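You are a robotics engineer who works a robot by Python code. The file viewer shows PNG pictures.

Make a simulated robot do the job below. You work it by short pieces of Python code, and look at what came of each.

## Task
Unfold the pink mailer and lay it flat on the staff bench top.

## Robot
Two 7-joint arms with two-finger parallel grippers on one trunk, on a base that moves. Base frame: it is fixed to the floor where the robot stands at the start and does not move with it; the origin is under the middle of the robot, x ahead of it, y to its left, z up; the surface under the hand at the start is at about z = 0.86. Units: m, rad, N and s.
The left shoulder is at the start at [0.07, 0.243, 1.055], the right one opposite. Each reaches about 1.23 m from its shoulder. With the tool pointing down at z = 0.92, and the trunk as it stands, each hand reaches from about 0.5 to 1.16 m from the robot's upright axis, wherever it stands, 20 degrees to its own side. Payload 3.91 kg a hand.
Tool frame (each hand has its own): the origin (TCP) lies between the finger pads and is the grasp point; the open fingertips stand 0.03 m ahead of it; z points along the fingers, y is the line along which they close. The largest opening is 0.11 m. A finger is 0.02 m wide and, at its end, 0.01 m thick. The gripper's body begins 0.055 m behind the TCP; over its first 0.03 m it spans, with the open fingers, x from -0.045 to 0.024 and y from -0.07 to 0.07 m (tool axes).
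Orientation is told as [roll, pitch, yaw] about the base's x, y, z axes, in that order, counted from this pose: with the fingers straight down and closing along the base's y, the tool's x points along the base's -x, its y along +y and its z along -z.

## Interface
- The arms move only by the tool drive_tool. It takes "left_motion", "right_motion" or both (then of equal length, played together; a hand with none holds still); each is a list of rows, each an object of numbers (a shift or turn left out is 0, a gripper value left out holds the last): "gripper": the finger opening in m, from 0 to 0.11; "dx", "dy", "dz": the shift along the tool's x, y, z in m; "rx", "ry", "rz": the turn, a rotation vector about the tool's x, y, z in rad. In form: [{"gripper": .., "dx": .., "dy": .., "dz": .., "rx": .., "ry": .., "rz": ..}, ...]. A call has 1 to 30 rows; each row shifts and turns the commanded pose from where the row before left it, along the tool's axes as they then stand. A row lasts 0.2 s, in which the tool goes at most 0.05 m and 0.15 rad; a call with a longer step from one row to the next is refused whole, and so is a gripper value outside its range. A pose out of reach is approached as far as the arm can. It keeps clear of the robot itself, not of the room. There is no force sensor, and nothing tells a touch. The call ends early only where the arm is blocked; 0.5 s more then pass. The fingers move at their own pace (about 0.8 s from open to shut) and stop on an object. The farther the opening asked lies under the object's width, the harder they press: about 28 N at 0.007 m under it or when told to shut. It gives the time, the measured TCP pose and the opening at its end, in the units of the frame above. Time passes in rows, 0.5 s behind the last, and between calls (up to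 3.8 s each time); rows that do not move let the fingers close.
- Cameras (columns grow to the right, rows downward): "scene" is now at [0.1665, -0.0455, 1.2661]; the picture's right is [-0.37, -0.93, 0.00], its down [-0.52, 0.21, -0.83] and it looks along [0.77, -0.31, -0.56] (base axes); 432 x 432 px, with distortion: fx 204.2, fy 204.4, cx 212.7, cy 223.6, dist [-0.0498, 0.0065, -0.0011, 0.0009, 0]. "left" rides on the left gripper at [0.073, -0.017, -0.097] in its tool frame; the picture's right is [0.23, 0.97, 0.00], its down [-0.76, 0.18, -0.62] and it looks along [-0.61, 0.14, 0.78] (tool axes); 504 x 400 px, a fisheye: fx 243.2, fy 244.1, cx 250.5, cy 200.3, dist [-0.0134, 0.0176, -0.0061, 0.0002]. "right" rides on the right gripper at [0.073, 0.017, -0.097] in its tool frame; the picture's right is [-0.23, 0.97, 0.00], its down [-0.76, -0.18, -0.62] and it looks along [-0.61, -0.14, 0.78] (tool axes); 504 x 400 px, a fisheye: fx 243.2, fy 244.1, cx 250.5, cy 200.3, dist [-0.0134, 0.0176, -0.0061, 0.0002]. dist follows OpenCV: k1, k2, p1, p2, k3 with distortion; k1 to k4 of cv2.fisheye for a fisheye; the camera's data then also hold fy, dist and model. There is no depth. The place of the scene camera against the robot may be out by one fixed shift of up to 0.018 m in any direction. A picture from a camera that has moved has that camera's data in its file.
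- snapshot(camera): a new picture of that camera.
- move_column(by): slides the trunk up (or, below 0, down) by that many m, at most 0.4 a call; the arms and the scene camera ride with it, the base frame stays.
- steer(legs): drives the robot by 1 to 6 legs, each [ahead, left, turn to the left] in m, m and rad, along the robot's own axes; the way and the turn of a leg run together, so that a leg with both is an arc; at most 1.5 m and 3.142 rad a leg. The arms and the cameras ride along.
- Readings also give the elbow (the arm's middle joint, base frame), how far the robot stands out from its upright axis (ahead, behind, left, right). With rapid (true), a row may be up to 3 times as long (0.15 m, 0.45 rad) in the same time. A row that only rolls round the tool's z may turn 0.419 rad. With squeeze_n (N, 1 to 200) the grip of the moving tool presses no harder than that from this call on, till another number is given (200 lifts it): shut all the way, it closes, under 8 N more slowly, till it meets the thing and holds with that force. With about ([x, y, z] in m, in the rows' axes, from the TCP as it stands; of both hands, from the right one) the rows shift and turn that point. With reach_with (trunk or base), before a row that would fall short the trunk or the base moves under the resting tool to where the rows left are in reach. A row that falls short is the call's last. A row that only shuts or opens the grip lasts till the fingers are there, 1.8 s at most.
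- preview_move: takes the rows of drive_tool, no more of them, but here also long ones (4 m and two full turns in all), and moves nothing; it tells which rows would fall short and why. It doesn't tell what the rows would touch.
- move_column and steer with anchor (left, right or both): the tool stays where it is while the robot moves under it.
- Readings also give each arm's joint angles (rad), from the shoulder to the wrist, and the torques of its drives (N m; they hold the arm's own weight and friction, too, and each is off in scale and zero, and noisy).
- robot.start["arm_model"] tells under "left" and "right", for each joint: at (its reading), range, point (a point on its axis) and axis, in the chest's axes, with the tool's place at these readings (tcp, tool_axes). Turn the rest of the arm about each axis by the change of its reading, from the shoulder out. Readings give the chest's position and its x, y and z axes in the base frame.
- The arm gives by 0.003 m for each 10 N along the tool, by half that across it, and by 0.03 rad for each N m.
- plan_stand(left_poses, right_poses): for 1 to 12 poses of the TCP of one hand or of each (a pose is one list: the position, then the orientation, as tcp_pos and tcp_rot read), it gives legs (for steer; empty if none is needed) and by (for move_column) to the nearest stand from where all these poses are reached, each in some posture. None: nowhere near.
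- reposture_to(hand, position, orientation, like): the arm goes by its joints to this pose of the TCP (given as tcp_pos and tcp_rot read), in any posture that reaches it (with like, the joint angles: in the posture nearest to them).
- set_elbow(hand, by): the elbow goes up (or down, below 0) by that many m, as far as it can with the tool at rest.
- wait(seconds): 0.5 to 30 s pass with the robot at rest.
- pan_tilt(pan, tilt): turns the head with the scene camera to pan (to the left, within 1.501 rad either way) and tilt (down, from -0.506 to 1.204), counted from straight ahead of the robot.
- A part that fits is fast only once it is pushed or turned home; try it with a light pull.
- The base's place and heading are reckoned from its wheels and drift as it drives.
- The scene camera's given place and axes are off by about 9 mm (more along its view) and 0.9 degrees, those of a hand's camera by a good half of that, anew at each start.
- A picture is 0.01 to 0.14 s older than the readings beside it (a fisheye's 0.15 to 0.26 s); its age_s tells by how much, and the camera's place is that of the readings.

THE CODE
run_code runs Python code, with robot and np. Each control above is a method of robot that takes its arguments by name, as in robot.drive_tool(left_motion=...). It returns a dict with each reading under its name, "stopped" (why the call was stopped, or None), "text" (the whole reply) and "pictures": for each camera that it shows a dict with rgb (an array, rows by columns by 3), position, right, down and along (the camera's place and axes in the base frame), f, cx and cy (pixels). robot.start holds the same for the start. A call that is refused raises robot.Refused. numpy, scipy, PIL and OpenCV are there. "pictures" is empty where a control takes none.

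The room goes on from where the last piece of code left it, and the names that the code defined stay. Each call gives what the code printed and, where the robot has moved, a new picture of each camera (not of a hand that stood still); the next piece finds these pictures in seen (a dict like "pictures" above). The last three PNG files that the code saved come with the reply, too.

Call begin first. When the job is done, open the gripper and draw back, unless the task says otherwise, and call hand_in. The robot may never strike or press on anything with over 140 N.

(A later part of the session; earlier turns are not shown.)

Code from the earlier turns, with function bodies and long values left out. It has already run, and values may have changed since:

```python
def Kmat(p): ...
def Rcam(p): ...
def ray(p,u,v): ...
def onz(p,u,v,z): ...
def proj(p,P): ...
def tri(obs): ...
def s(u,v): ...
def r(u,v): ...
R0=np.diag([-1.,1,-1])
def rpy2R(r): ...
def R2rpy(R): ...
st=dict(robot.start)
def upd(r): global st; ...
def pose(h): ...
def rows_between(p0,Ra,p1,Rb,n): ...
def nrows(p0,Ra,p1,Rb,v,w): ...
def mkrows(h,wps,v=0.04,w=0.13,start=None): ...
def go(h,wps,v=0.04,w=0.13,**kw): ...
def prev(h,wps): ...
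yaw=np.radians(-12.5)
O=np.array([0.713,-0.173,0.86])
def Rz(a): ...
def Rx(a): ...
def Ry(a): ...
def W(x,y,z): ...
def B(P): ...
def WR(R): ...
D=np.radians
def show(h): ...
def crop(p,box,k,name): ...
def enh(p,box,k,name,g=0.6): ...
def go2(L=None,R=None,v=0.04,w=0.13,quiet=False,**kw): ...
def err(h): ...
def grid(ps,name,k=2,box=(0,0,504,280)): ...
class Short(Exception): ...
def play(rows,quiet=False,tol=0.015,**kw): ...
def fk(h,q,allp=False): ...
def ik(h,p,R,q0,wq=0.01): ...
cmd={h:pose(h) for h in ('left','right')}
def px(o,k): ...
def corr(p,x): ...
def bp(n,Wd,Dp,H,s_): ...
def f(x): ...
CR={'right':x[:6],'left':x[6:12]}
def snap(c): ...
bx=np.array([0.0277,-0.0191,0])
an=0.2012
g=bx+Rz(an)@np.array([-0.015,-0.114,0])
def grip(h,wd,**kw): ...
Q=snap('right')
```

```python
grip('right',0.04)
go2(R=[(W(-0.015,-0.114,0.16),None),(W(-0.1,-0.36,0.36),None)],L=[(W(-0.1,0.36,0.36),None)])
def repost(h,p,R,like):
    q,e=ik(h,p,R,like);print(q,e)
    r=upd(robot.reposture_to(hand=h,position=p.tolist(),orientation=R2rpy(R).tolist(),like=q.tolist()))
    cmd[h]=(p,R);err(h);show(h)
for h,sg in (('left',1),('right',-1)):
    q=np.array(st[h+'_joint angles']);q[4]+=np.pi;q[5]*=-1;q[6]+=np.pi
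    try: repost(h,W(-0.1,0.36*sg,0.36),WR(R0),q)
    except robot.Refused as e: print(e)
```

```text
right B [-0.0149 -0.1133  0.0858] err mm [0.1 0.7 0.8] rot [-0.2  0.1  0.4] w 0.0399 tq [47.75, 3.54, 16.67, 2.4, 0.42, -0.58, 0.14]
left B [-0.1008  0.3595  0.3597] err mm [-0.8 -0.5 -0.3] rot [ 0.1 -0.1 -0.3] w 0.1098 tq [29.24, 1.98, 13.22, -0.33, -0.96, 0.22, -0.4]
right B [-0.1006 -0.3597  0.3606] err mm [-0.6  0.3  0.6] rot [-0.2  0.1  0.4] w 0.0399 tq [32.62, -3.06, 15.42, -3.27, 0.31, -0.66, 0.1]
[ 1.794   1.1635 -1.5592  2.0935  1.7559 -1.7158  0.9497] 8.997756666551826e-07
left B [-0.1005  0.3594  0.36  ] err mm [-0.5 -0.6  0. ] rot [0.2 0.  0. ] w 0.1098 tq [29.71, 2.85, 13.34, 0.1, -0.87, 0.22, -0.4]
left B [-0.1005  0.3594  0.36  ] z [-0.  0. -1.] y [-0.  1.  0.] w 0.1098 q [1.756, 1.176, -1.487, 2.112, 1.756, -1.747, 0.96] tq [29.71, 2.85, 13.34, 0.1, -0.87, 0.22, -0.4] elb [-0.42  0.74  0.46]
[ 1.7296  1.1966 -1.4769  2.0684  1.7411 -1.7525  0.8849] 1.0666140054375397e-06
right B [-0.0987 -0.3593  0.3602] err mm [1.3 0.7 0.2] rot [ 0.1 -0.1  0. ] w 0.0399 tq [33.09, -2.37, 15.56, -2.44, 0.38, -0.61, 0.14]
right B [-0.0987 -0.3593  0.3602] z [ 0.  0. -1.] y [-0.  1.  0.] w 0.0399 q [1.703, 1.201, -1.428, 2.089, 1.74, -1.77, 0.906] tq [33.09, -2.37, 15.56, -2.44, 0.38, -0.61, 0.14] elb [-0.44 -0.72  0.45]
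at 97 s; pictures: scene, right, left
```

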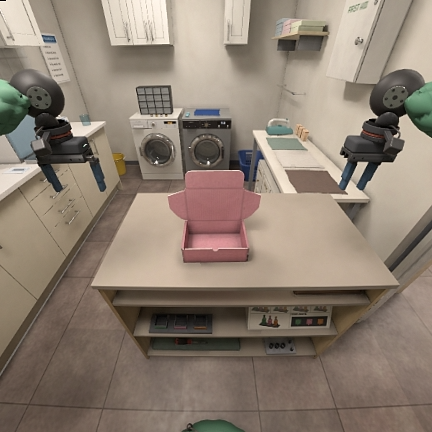

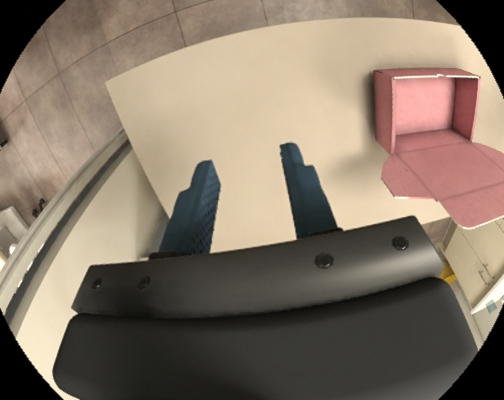

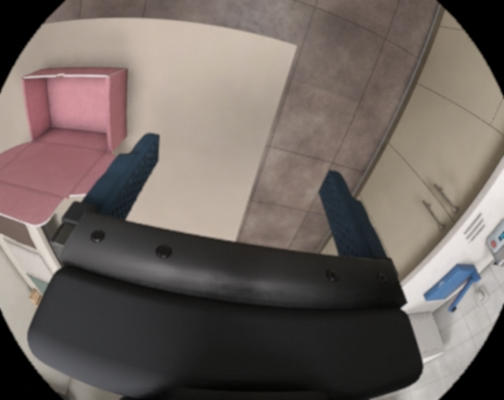

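```python
def Jv(h):
    P,Rt,pts,axs=fk(h,st[h+'_joint angles'],True)
    return np.array([np.cross(a,P-p) for p,a in zip(pts,axs)])
def tq(h): return np.array(st[h+'_joint torques'])
ref={}
def force(h):
    # force exerted by the tool, box frame
    return (Rz(yaw).T@np.linalg.lstsq(Jv(h),tq(h)-ref[h],rcond=None)[0]).round(1)
RL=WR(Rz(D(-90))@R0)
go2(L=[(W(-0.04,0.2,0.2),RL,0.06),(W(-0.015,0.045,0.14),None)])
go2(L=[(W(-0.015,0.045,0.045),None)],v=0.02)
ref['left']=tq('left')
for z in np.arange(0.042,0.027,-0.002):
    go2(L=[(W(-0.015,0.045,z),None)],quiet=True)
    F=force('left');print(round(z,4),B(pose('left')[0]),F)
    if F[2]<-12: break
```

```text
left B [-0.0132  0.0445  0.1408] err mm [ 1.8 -0.5  0.8] rot [-0.2  0.1 -0.1] w 0.0599 tq [45.61, 7.72, 15.18, 5.22, -0.99, 0.26, -0.34]
left B [-0.0141  0.0453  0.0475] err mm [0.9 0.3 2.5] rot [-0.1  0.1  0.1] w 0.0599 tq [45.82, 7.49, 14.5, 6.08, -0.98, 0.24, -0.25]
0.042 [-0.0133  0.0433  0.0429] [-1.9  1.4  0.5]
0.04 [-0.0152  0.0443  0.0406] [-1.8  1.5  0.5]
0.038 [-0.0137  0.0445  0.0384] [-1.3  1.4 -0.7]
0.036 [-0.0142  0.045   0.0362] [-2.   1.2  0.1]
0.034 [-0.014   0.0444  0.0336] [-0.9  1.5  0.4]
0.032 [-0.0147  0.0448  0.0325] [-1.2  0.2 -0.5]
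0.03 [-0.0147  0.0448  0.0325] [-0.3  0.4 -5.1]
0.028 [-0.0147  0.0448  0.0324] [  1.3  -1.  -10. ]
at 107 s; pictures: scene, left
```

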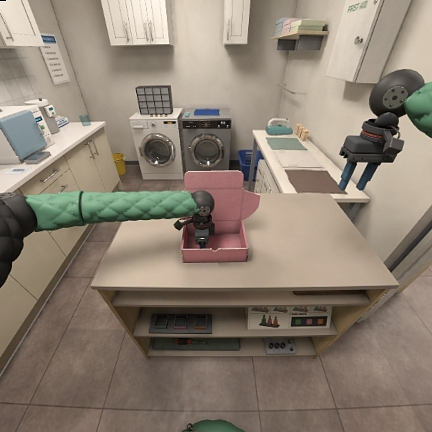

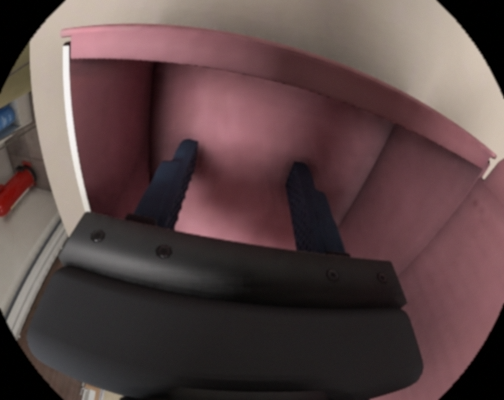

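```python
go2(L=[(W(-0.015,0.045,0.025),None)]);print(force('left'))
go2(R=[(W(-0.01,-0.2,0.2),None,0.03),(W(-0.005,-0.114,0.14),None)])
go2(R=[(W(-0.005,-0.114,0.095),None)],v=0.015)
ref['right']=tq('right')
grip('right',0.0,squeeze_n=8); play({'right':[dict(dx=0.)]*3})
def rollpose(phi,sg=-1,d=0.009,up=0.0,out=0.0,x=-0.005):
    # sg=-1 right wall ; outer fingertip stays at A
    w=0.0092;A=np.array([0.1186+out,0.074-d+up])
    gap=w*np.cos(phi)*0.95+(d+w*np.tan(phi))*np.sin(phi) if phi>0 else w
    c=A+gap/2*np.array([-np.cos(phi),np.sin(phi)])+0.03*np.array([np.sin(phi),np.cos(phi)])
    return W(x,sg*c[0],c[1]),WR(Rx(-sg*phi)@R0)
Qs=[snap('right')]
for ph in (8,16,24):
    go2(R=[rollpose(D(ph))],w=0.04);print(force('right'));Qs.append(snap('right'))
grid(Qs,'a.png',k=3,box=(150,30,400,250))
```

```text
left B [-0.0147  0.0447  0.0324] err mm [ 0.3 -0.3  7.4] rot [-0.1 -0.   0.1] w 0.0599 tq [35.29, 7.77, 7.87, 3.87, -1.35, 1.1, -0.32]
[  2.4  -1.9 -16.6]
right B [-0.0036 -0.1125  0.1395] err mm [ 1.4  1.5 -0.5] rot [ 0.1 -0.1  0.3] w 0.0304 tq [47.92, 3.07, 17.37, 1.54, 0.32, -0.58, 0.03]
right B [-0.0032 -0.113   0.0953] err mm [1.8 1.  0.3] rot [-0.1 -0.1  0.2] w 0.0304 tq [47.37, 4.53, 16.88, 2.29, 0.3, -0.59, 0.05]
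right B [-0.0036 -0.1131  0.0948] err mm [ 1.4  0.9 -0.2] rot [-0.1  0.2  0.4] w 0.0091 tq [50.08, 2.76, 18.48, 2.52, 0.27, -0.07, 0.11]
right B [-0.0035 -0.1131  0.0948] err mm [ 1.5  0.9 -0.2] rot [-0.1  0.2  0.4] w 0.0091 tq [49.56, 3.2, 18.57, 3.18, 0.67, -0.32, 0.15]
right B [-0.0046 -0.1165  0.0956] err mm [0.4 1.3 0.2] rot [-0.3  0.2  0.3] w 0.01 tq [47.11, 4.43, 18.49, 3.68, 0.88, -0.22, 0.06]
[-2.4  0.2  2.1]
right B [-0.0044 -0.1207  0.0974] err mm [0.6 0.6 2. ] rot [-0.2  0.2  0.2] w 0.0113 tq [46.65, 5.51, 18.21, 3.81, 0.66, -0.31, 0.26]
[-3.4 -1.4  2.1]
right B [-0.0046 -0.1251  0.0945] err mm [ 0.4 -0.3 -0.6] rot [-0.1  0.1  0.1] w 0.0123 tq [45.71, 6.7, 17.19, 4.02, 0.98, -0.17, 0.09]
[-5.1 -3.1  1.4]
at 118 s; pictures: scene, right, a.png
```

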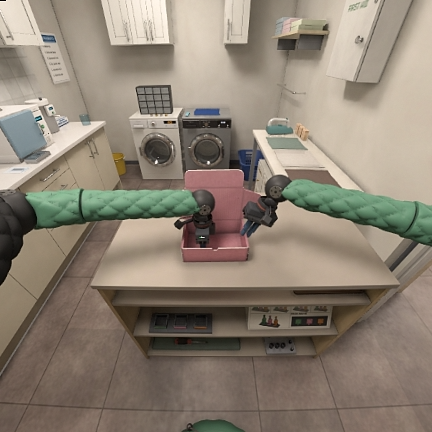

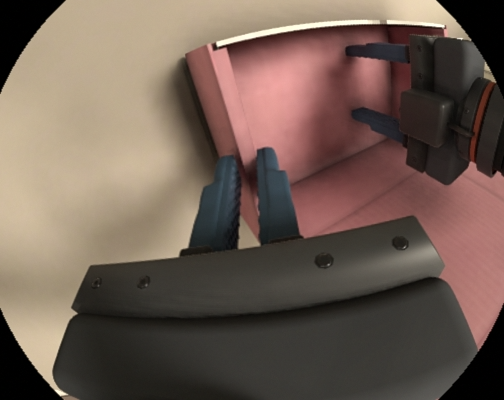

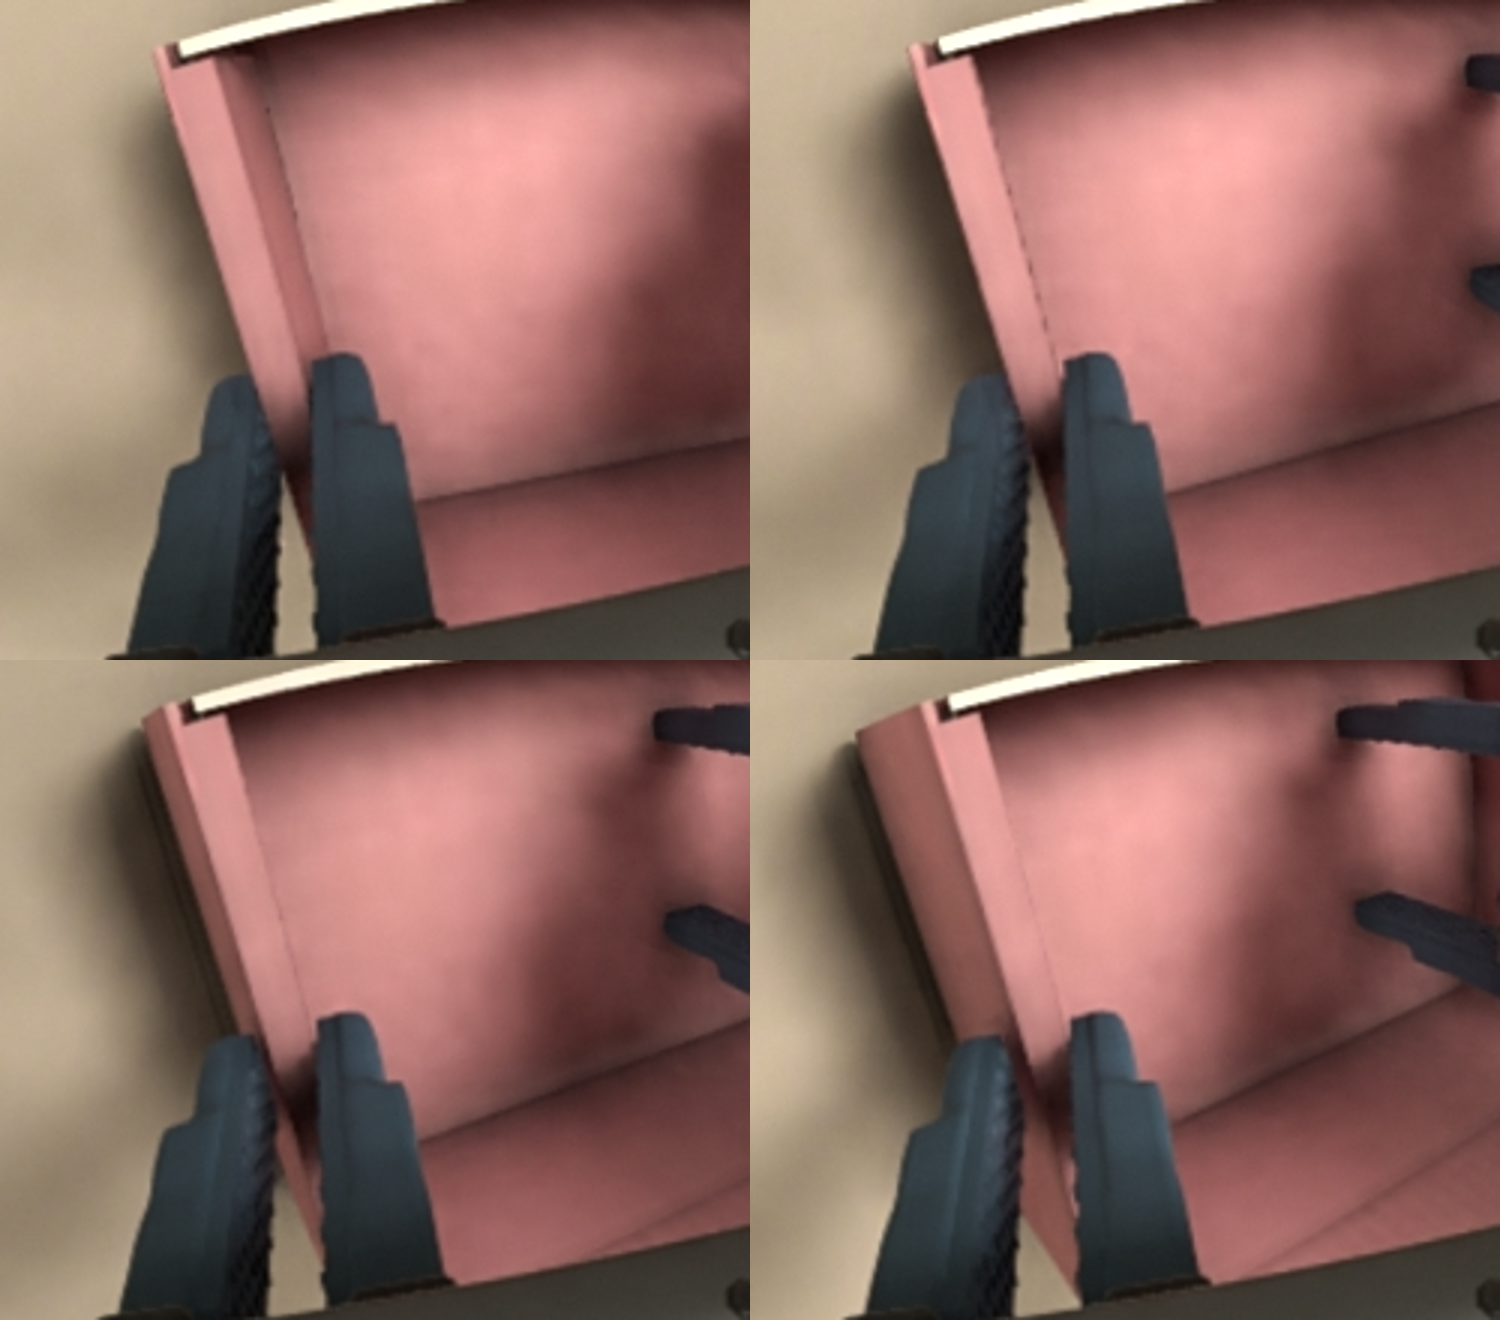

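```python
Sx=snap('scene');crop(Sx,(170,190,290,280),9,'a.png')
Lx=snap('left');crop(Lx,(0,0,504,400),2,'b.png')
enh(Qs[-1],(170,30,330,250),5,'c.png')
```

```text
at 118 s; pictures: a.png, b.png, c.png
```

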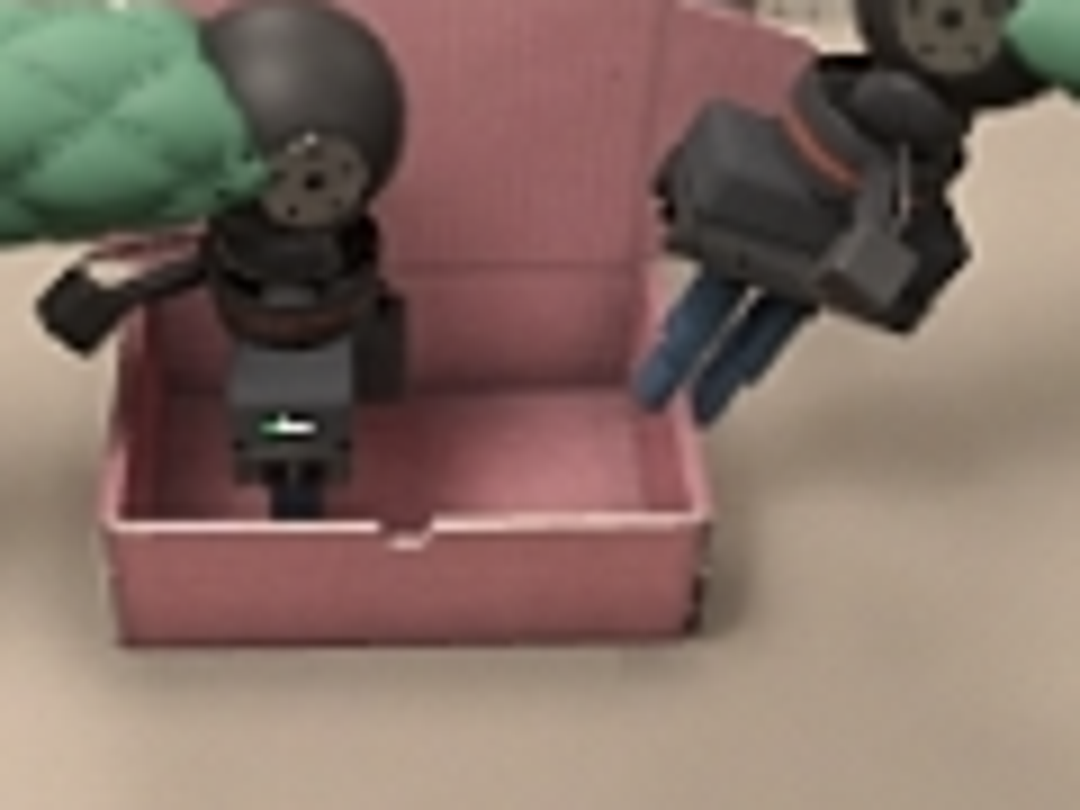

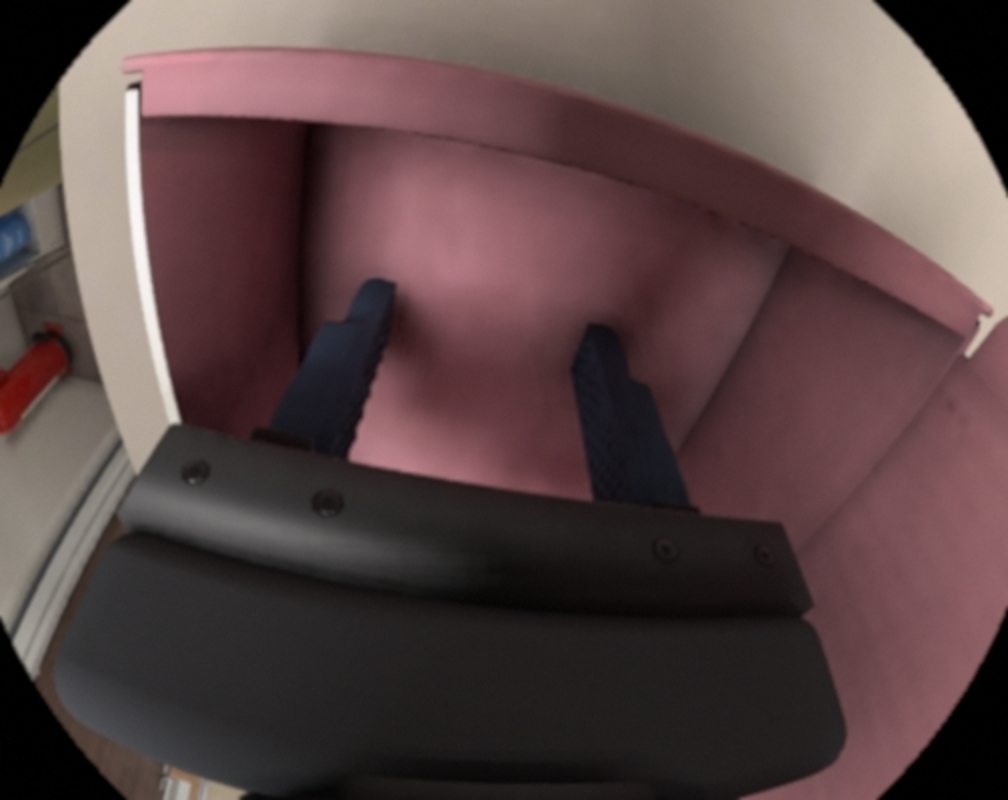

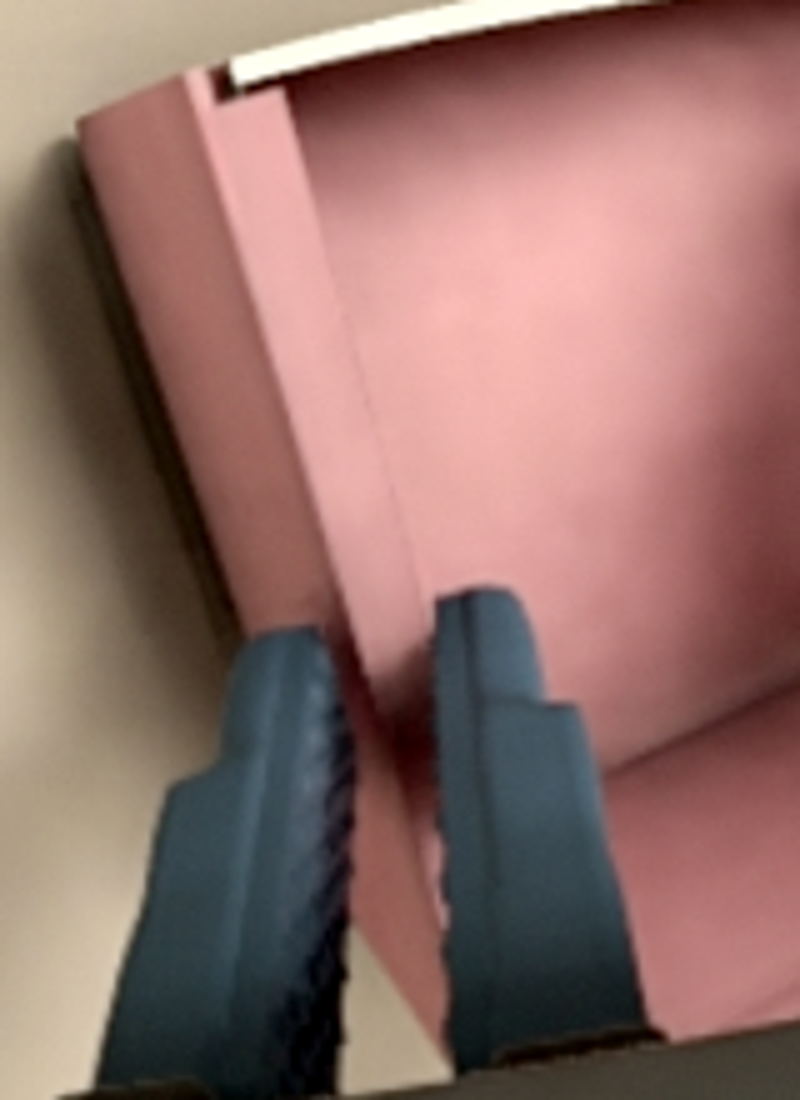

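```python
def onx(p,u,v,X):
    o,d=ray(p,u,v);o=B(o);d=Rz(yaw).T@d;return o+d*(X-o[0])/d[0]
def ony(p,u,v,Y):
    o,d=ray(p,u,v);o=B(o);d=Rz(yaw).T@d;return o+d*(Y-o[1])/d[1]
def onb(p,u,v,Z): return B(onz(p,u,v,O[2]+Z))
e=px((170,30),5)
for n,uv in [('bottom',(78,125)),('top',(187,72)),('spine in',(284,88)),('front wall top',(231,60))]:
    print(n,onx(Qs[3],*e(*uv),-0.077),onx(Qs[3],*e(*uv),-0.0745))
e=px((150,30),3)
for i,pts in enumerate([[(154,48),(215,58),(180,42)],[(906,47),(972,57),(938,39)],[(163,703),(228,714),(193,699)],[(921,700),(980,714),(948,699)]]):
    print(i,[onx(Qs[i],*e(u-750*(i%2),v-660*(i//2)),X) for (u,v),X in zip(pts,(-0.077,-0.074,-0.077))])
print('bottom0',onb(Qs[3],*px((170,30),5)(78,125),0.0))
ref0=dict(ref);print(force('left'))
```

```text
bottom [-0.077  -1.5727  9.9131] [ -0.0745   2.4691 -17.6336]
top [-0.077  -0.1313  0.129 ] [-0.0745 -0.1731  0.3015]
spine in [-0.077  -0.1591  0.2313] [-0.0745 -0.1221  0.1139]
front wall top [-0.077  -0.1284  0.1267] [-0.0745 -0.1784  0.3056]
0 [array([-0.077 , -0.1018,  0.1503]), array([-0.074 , -0.1073,  0.0859]), array([-0.077 , -0.1019,  0.1413])]
1 [array([-0.077 , -0.1121,  0.1738]), array([-0.074 , -0.1094,  0.0807]), array([-0.077 , -0.1113,  0.1706])]
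2 [array([-0.077 , -0.1215,  0.1237]), array([-0.074 , -0.1138,  0.1099]), array([-0.077 , -0.1142,  0.088 ])]
3 [array([-0.077 , -0.1348,  0.1433]), array([-0.074 , -0.1173,  0.0984]), array([-0.077 , -0.1209,  0.0993])]
bottom0 [-0.0761 -0.1182  0.    ]
[  2.2  -0.7 -15.5]
at 118 s; pictures: none, as the robot has not moved
```

```python
Qs=[]
go2(R=[rollpose(D(34),up=0.002)],w=0.04);print(force('right'));Qs.append(snap('right'))
S1=snap('scene')
grip('right',0.04);play({'right':[dict(dx=0.)]*2});Qs.append(snap('right'))
S2=snap('scene')
grid(Qs,'a.png',k=3,box=(150,30,400,250))
grid([S1,S2],'b.png',k=8,box=(190,190,290,280))
```

```text
right B [-0.0044 -0.1283  0.0952] err mm [ 0.6  0.5 -1.1] rot [-0.5  0.2  0.2] w 0.0136 tq [47.54, 7.77, 20.87, 6.76, 1.67, 0.7, 0.15]
[-9.8 -5.2  8.3]
right B [-0.0047 -0.129   0.0957] err mm [ 0.3 -0.1 -0.6] rot [0.1 0.2 0.1] w 0.0407 tq [42.94, 9.64, 17.08, 4.25, 0.81, -0.11, 0.09]
right B [-0.0047 -0.1291  0.0955] err mm [ 0.3 -0.2 -0.8] rot [0.1 0.2 0.1] w 0.0407 tq [43.06, 9.78, 17.56, 4.35, 0.73, -0.28, 0.14]
at 121 s; pictures: scene, right, a.png, b.png
```

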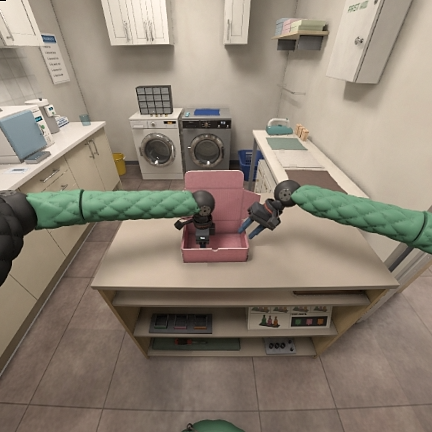

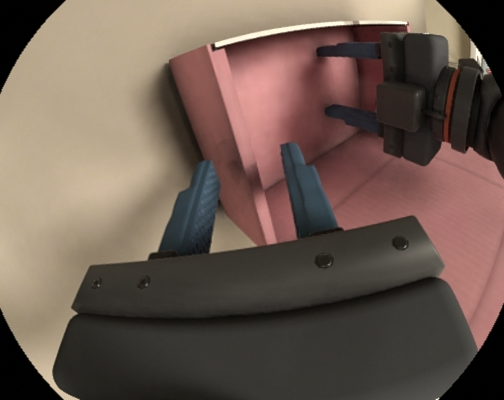

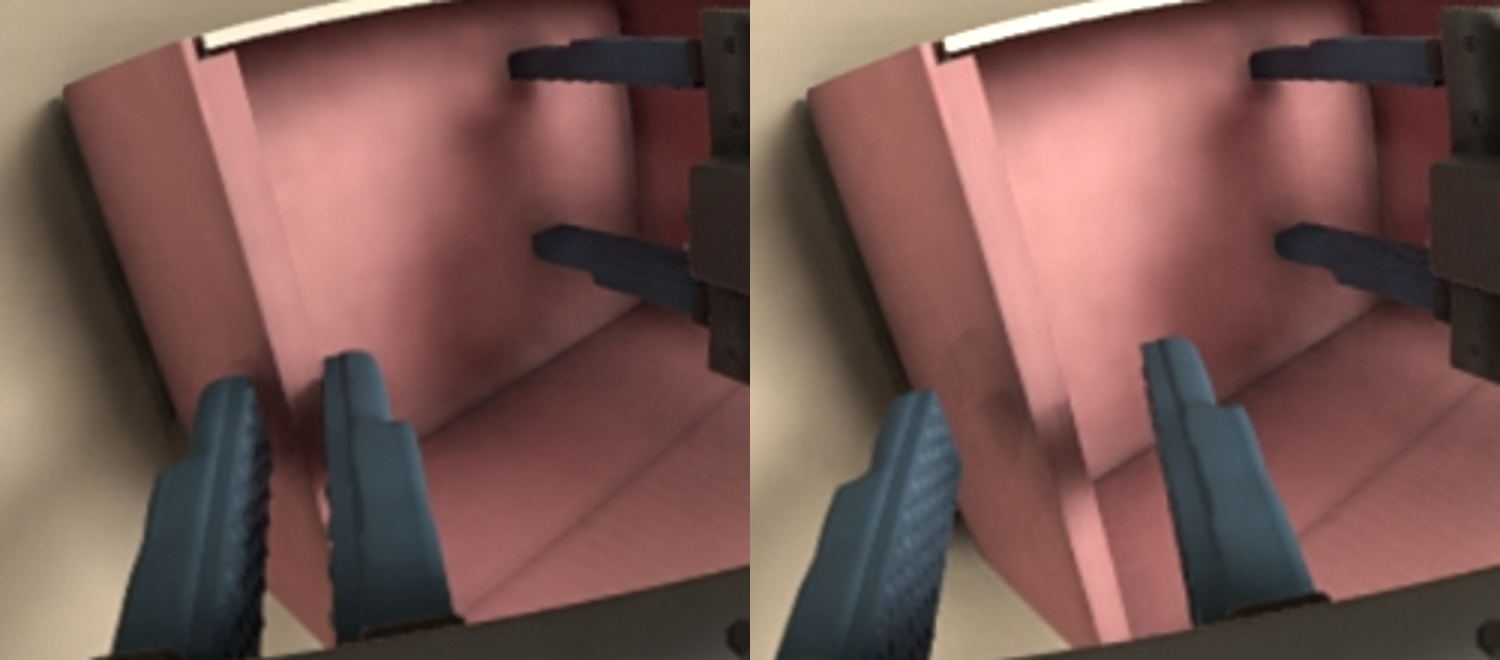

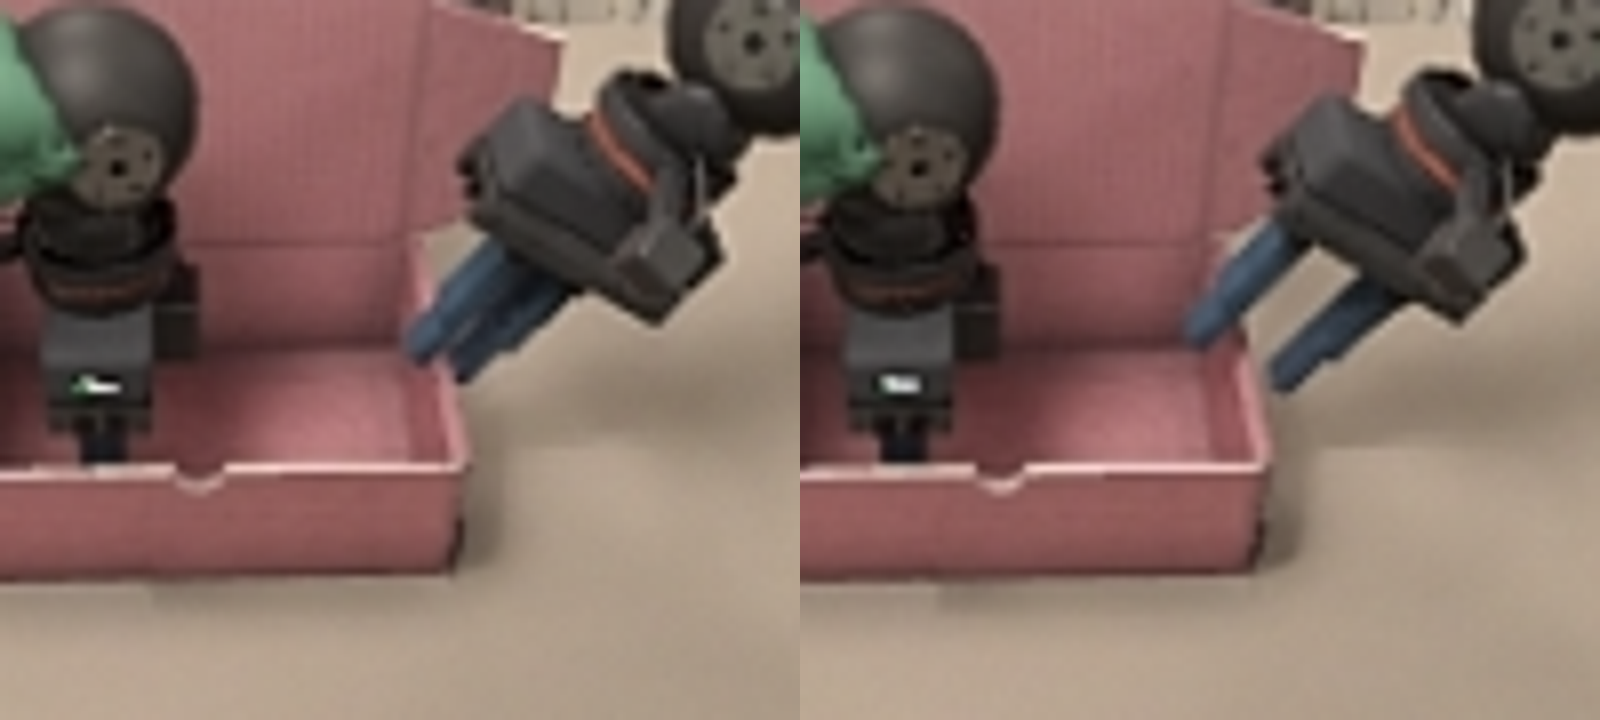

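```python
go2(L=[(W(-0.015,0.045,0.022),None)]);print(force('left'))
def hook(phi,yc,zc,s_=0.007,gap=0.04,sg=-1,x=-0.003):
    # inner pad touches point (yc outward, zc) at s_ from its tip
    C=np.array([yc,zc]);up=np.array([np.sin(phi),np.cos(phi)]);ou=np.array([np.cos(phi),-np.sin(phi)])
    c=C+gap/2*ou+(0.03-s_)*up
    return W(x,sg*c[0],c[1]),WR(Rx(-sg*phi)@R0)
go2(R=[hook(D(20),0.105,0.074)],v=0.01,w=0.06)
go2(R=[hook(D(20),0.107,0.074)],v=0.01,w=0.06)
ref['right']=tq('right');Qs=[]
for y in np.arange(0.109,0.1215,0.002):
    go2(R=[hook(D(20),y,0.074)]);F=force('right');print(round(y,4),F);Qs.append(snap('right'))
    if np.linalg.norm(F)>14: break
grid(Qs[-4:],'a.png',k=3,box=(150,20,400,240))
crop(snap('scene'),(170,190,290,280),8,'b.png')
```

```text
left B [-0.0144  0.0446  0.0323] err mm [ 0.6 -0.4 10.3] rot [0.1 0.  0.1] w 0.0599 tq [31.07, 7.42, 5.9, 2.85, -1.57, 1.47, -0.4]
[  4.   -3.5 -23.3]
right B [-0.0032 -0.1311  0.0873] err mm [-0.2  0.6 -1.5] rot [0.1 0.  0. ] w 0.0407 tq [45.18, 6.67, 17.21, 3.6, 0.52, -0.26, 0.11]
right B [-0.0026 -0.1326  0.0878] err mm [ 0.4  1.1 -1. ] rot [ 0.1 -0.1  0. ] w 0.0407 tq [44.46, 7.25, 16.81, 4.09, 0.61, -0.32, 0.09]
right B [-0.0032 -0.1348  0.0875] err mm [-0.2  0.9 -1.3] rot [ 0.1 -0.1  0.1] w 0.0405 tq [44.47, 7.34, 17.21, 2.59, 0.51, -0.46, 0.11]
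0.109 [ 2.7  0.1 -1. ]
right B [-0.0034 -0.1353  0.088 ] err mm [-0.4  2.3 -0.8] rot [ 0.1 -0.1  0.1] w 0.0409 tq [44.91, 10.15, 17.04, 2.54, 0.41, -0.94, 0.17]
0.111 [ 0.5 -4.   0.6]
right B [-0.0037 -0.1361  0.0881] err mm [-0.7  3.5 -0.7] rot [ 0.1 -0.1  0. ] w 0.0417 tq [44.21, 13.18, 16.72, 2.09, 0.19, -1.72, 0.14]
0.113 [-1.5 -8.4  0.9]
right B [-0.0029 -0.1368  0.088 ] err mm [ 0.1  4.9 -0.8] rot [ 0.2 -0.1  0. ] w 0.0423 tq [43.4, 15.54, 15.21, 0.77, -0.21, -2.42, 0.07]
0.115 [ -1.4 -11.7  -0.8]
right B [-0.0038 -0.1385  0.0886] err mm [-0.8  5.2 -0.2] rot [ 0.5 -0.1  0.1] w 0.0425 tq [42.76, 17.08, 15.04, -0.15, -0.47, -2.73, 0.07]
0.117 [ -1.1 -13.8  -1.5]
right B [-0.0036 -0.1396  0.0899] err mm [-0.6  6.1  1.1] rot [ 0.6 -0.1  0.1] w 0.0428 tq [42.83, 16.48, 14.69, -1.73, -0.9, -2.74, 0.01]
0.119 [  2.4 -12.7  -3.5]
right B [-0.0029 -0.1422  0.0897] err mm [0.1 5.5 0.9] rot [ 0.5 -0.1  0.3] w 0.0432 tq [42.21, 18.19, 14.24, -2.15, -1.06, -3.11, 0.11]
0.121 [  1.6 -15.1  -3.9]
at 127 s; pictures: scene, right, a.png, b.png
```

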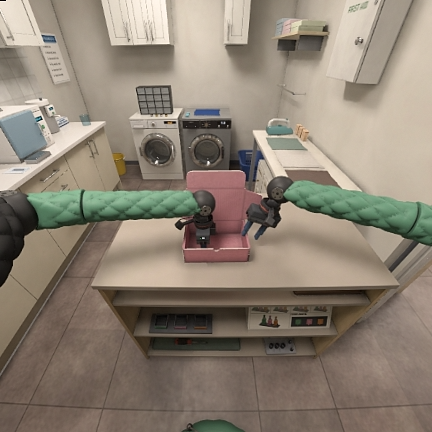

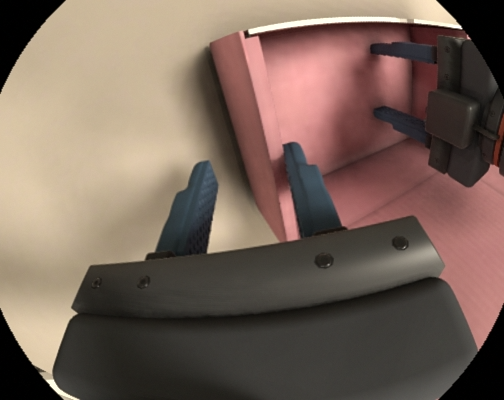

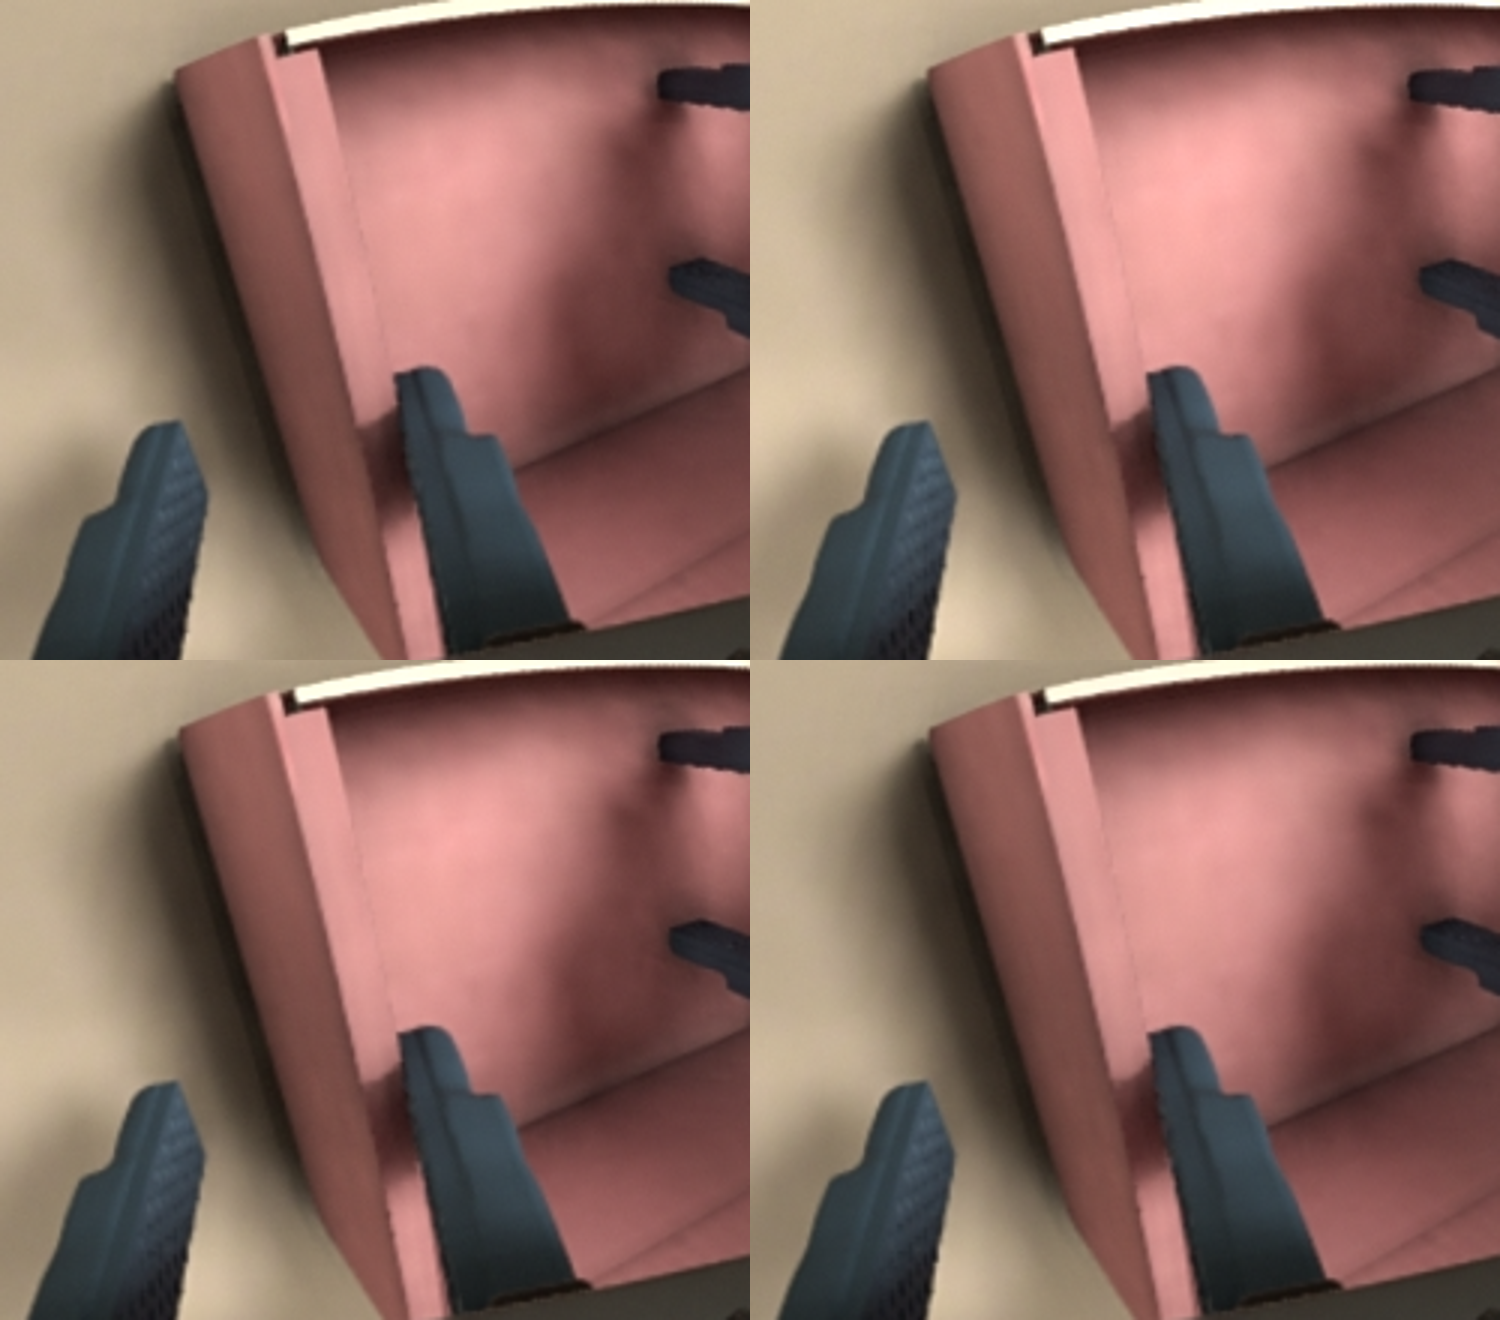

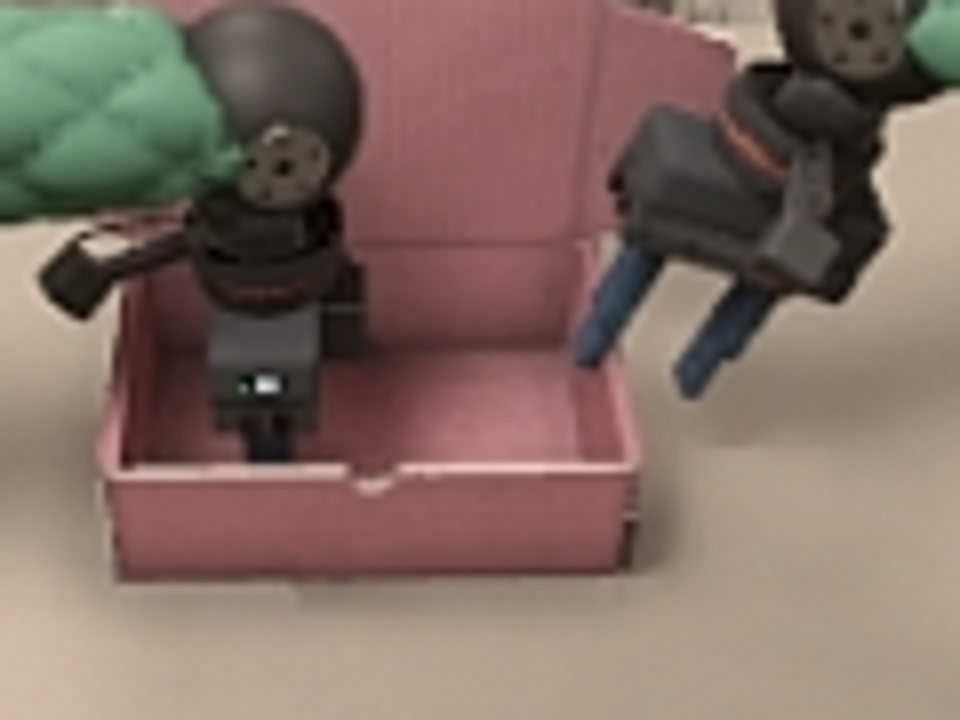

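```python
go2(R=[hook(D(20),0.105,0.074)],v=0.006)
go2(R=[(W(-0.005,-0.117,0.13),WR(R0))],v=0.02,w=0.1)
go2(L=[(W(-0.015,0.045,0.045),None)],v=0.01)
RL10=WR(Rx(D(-10))@Rz(D(-90))@R0)
go2(L=[(W(-0.015,0.072,0.045),RL10)],v=0.01,w=0.06)
ref['left']=tq('left')
go2(L=[(W(-0.015,0.072,0.025),None)],v=0.004);print(force('left'))
Q=snap('right');crop(Q,(150,30,450,260),4,'a.png')
```

```text
right B [-0.0031 -0.1305  0.0874] err mm [-0.1  1.2 -1.4] rot [-0.  -0.   0.1] w 0.0405 tq [44.66, 7.85, 16.26, 4.45, 0.5, -0.38, 0.1]
right B [-0.0045 -0.1164  0.1299] err mm [ 0.5  0.6 -0.1] rot [ 0.1  0.1 -0. ] w 0.0405 tq [47.76, 4.1, 16.62, 1.54, 0.37, -0.79, 0.12]
left B [-0.013   0.0446  0.0457] err mm [ 2.  -0.4  0.7] rot [-0.1  0.1  0.2] w 0.0597 tq [45.55, 7.78, 14.58, 6.96, -0.82, 0.25, -0.38]
left B [-0.0146  0.0732  0.0449] err mm [ 0.4  1.2 -0.1] rot [-0.  -0.1 -0.1] w 0.0597 tq [43.63, 8.33, 14.39, 7.25, -0.67, 0.47, -0.35]
left B [-0.0148  0.0715  0.0337] err mm [ 0.2 -0.5  8.7] rot [-0.  -0.1 -0.1] w 0.0596 tq [30.62, 8.68, 5.93, 3.64, -1.43, 0.27, -0.43]
[  3.5  -2.  -20.6]
at 133 s; pictures: scene, right, left, a.png
```

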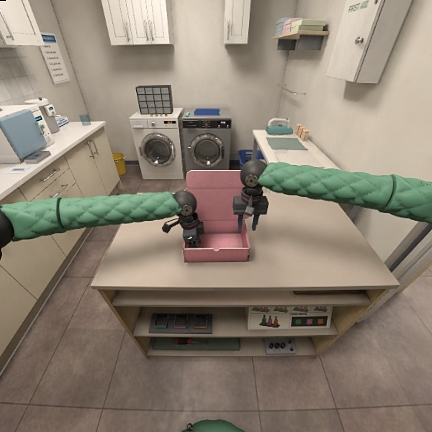

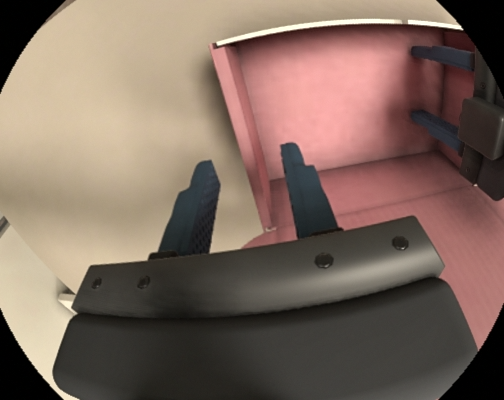

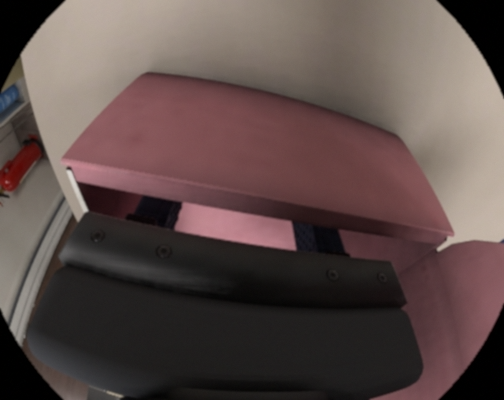

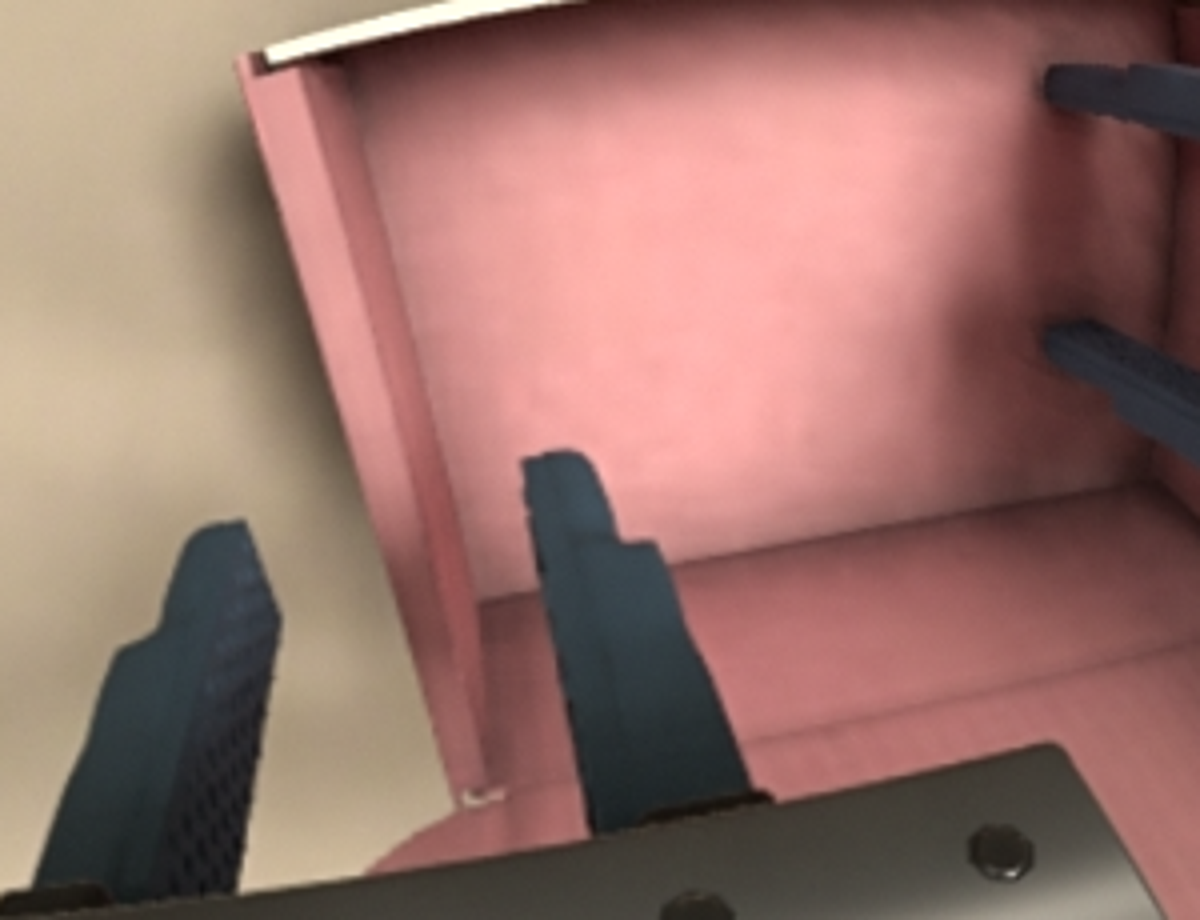

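```python
e=px((150,30),4)
A=[onb(Q,*e(*uv),0.074) for uv in [(235,60),(458,805),(299,68),(484,785)]];print(A)
yo=-(A[0][1]+A[1][1])/2;print(yo)
def roll2(phi,yo,s_=0.006,zt=0.074,sg=-1,x=-0.003,w=0.0088):
    gap=w/np.cos(phi)+s_*abs(np.tan(phi)) 
    up=np.array([np.sin(phi),np.cos(phi)]);ou=np.array([np.cos(phi),-np.sin(phi)])
    c=np.array([yo,zt])-gap/2*ou+(0.03-s_)*up
    return W(x,sg*c[0],c[1]),WR(Rx(-sg*phi)@R0)
p,R=roll2(D(-20),yo)
go2(R=[(p-0.03*R[:,2],R,0.028)],w=0.08)
go2(R=[(p,R)],v=0.01)
Sx=snap('scene');crop(Sx,(160,160,290,280),8,'b.png')
```

```text
[array([-0.0786, -0.1231,  0.074 ]), array([ 0.0777, -0.1223,  0.074 ]), array([-0.0746, -0.1143,  0.074 ]), array([ 0.0728, -0.1155,  0.074 ])]
0.12267744926852778
right B [-0.0027 -0.0987  0.1226] err mm [ 0.3  0.1 -0.2] rot [ 0.2  0.1 -0.1] w 0.0287 tq [50.13, 2.77, 16.96, 1.25, 0.37, -0.93, 0.1]
right B [-0.0034 -0.1088  0.0944] err mm [-0.4  0.2 -0.2] rot [ 0.2  0.1 -0.1] w 0.0287 tq [50.36, 2.67, 17.04, 2.12, 0.32, -0.91, 0.12]
at 136 s; pictures: scene, right, b.png
```

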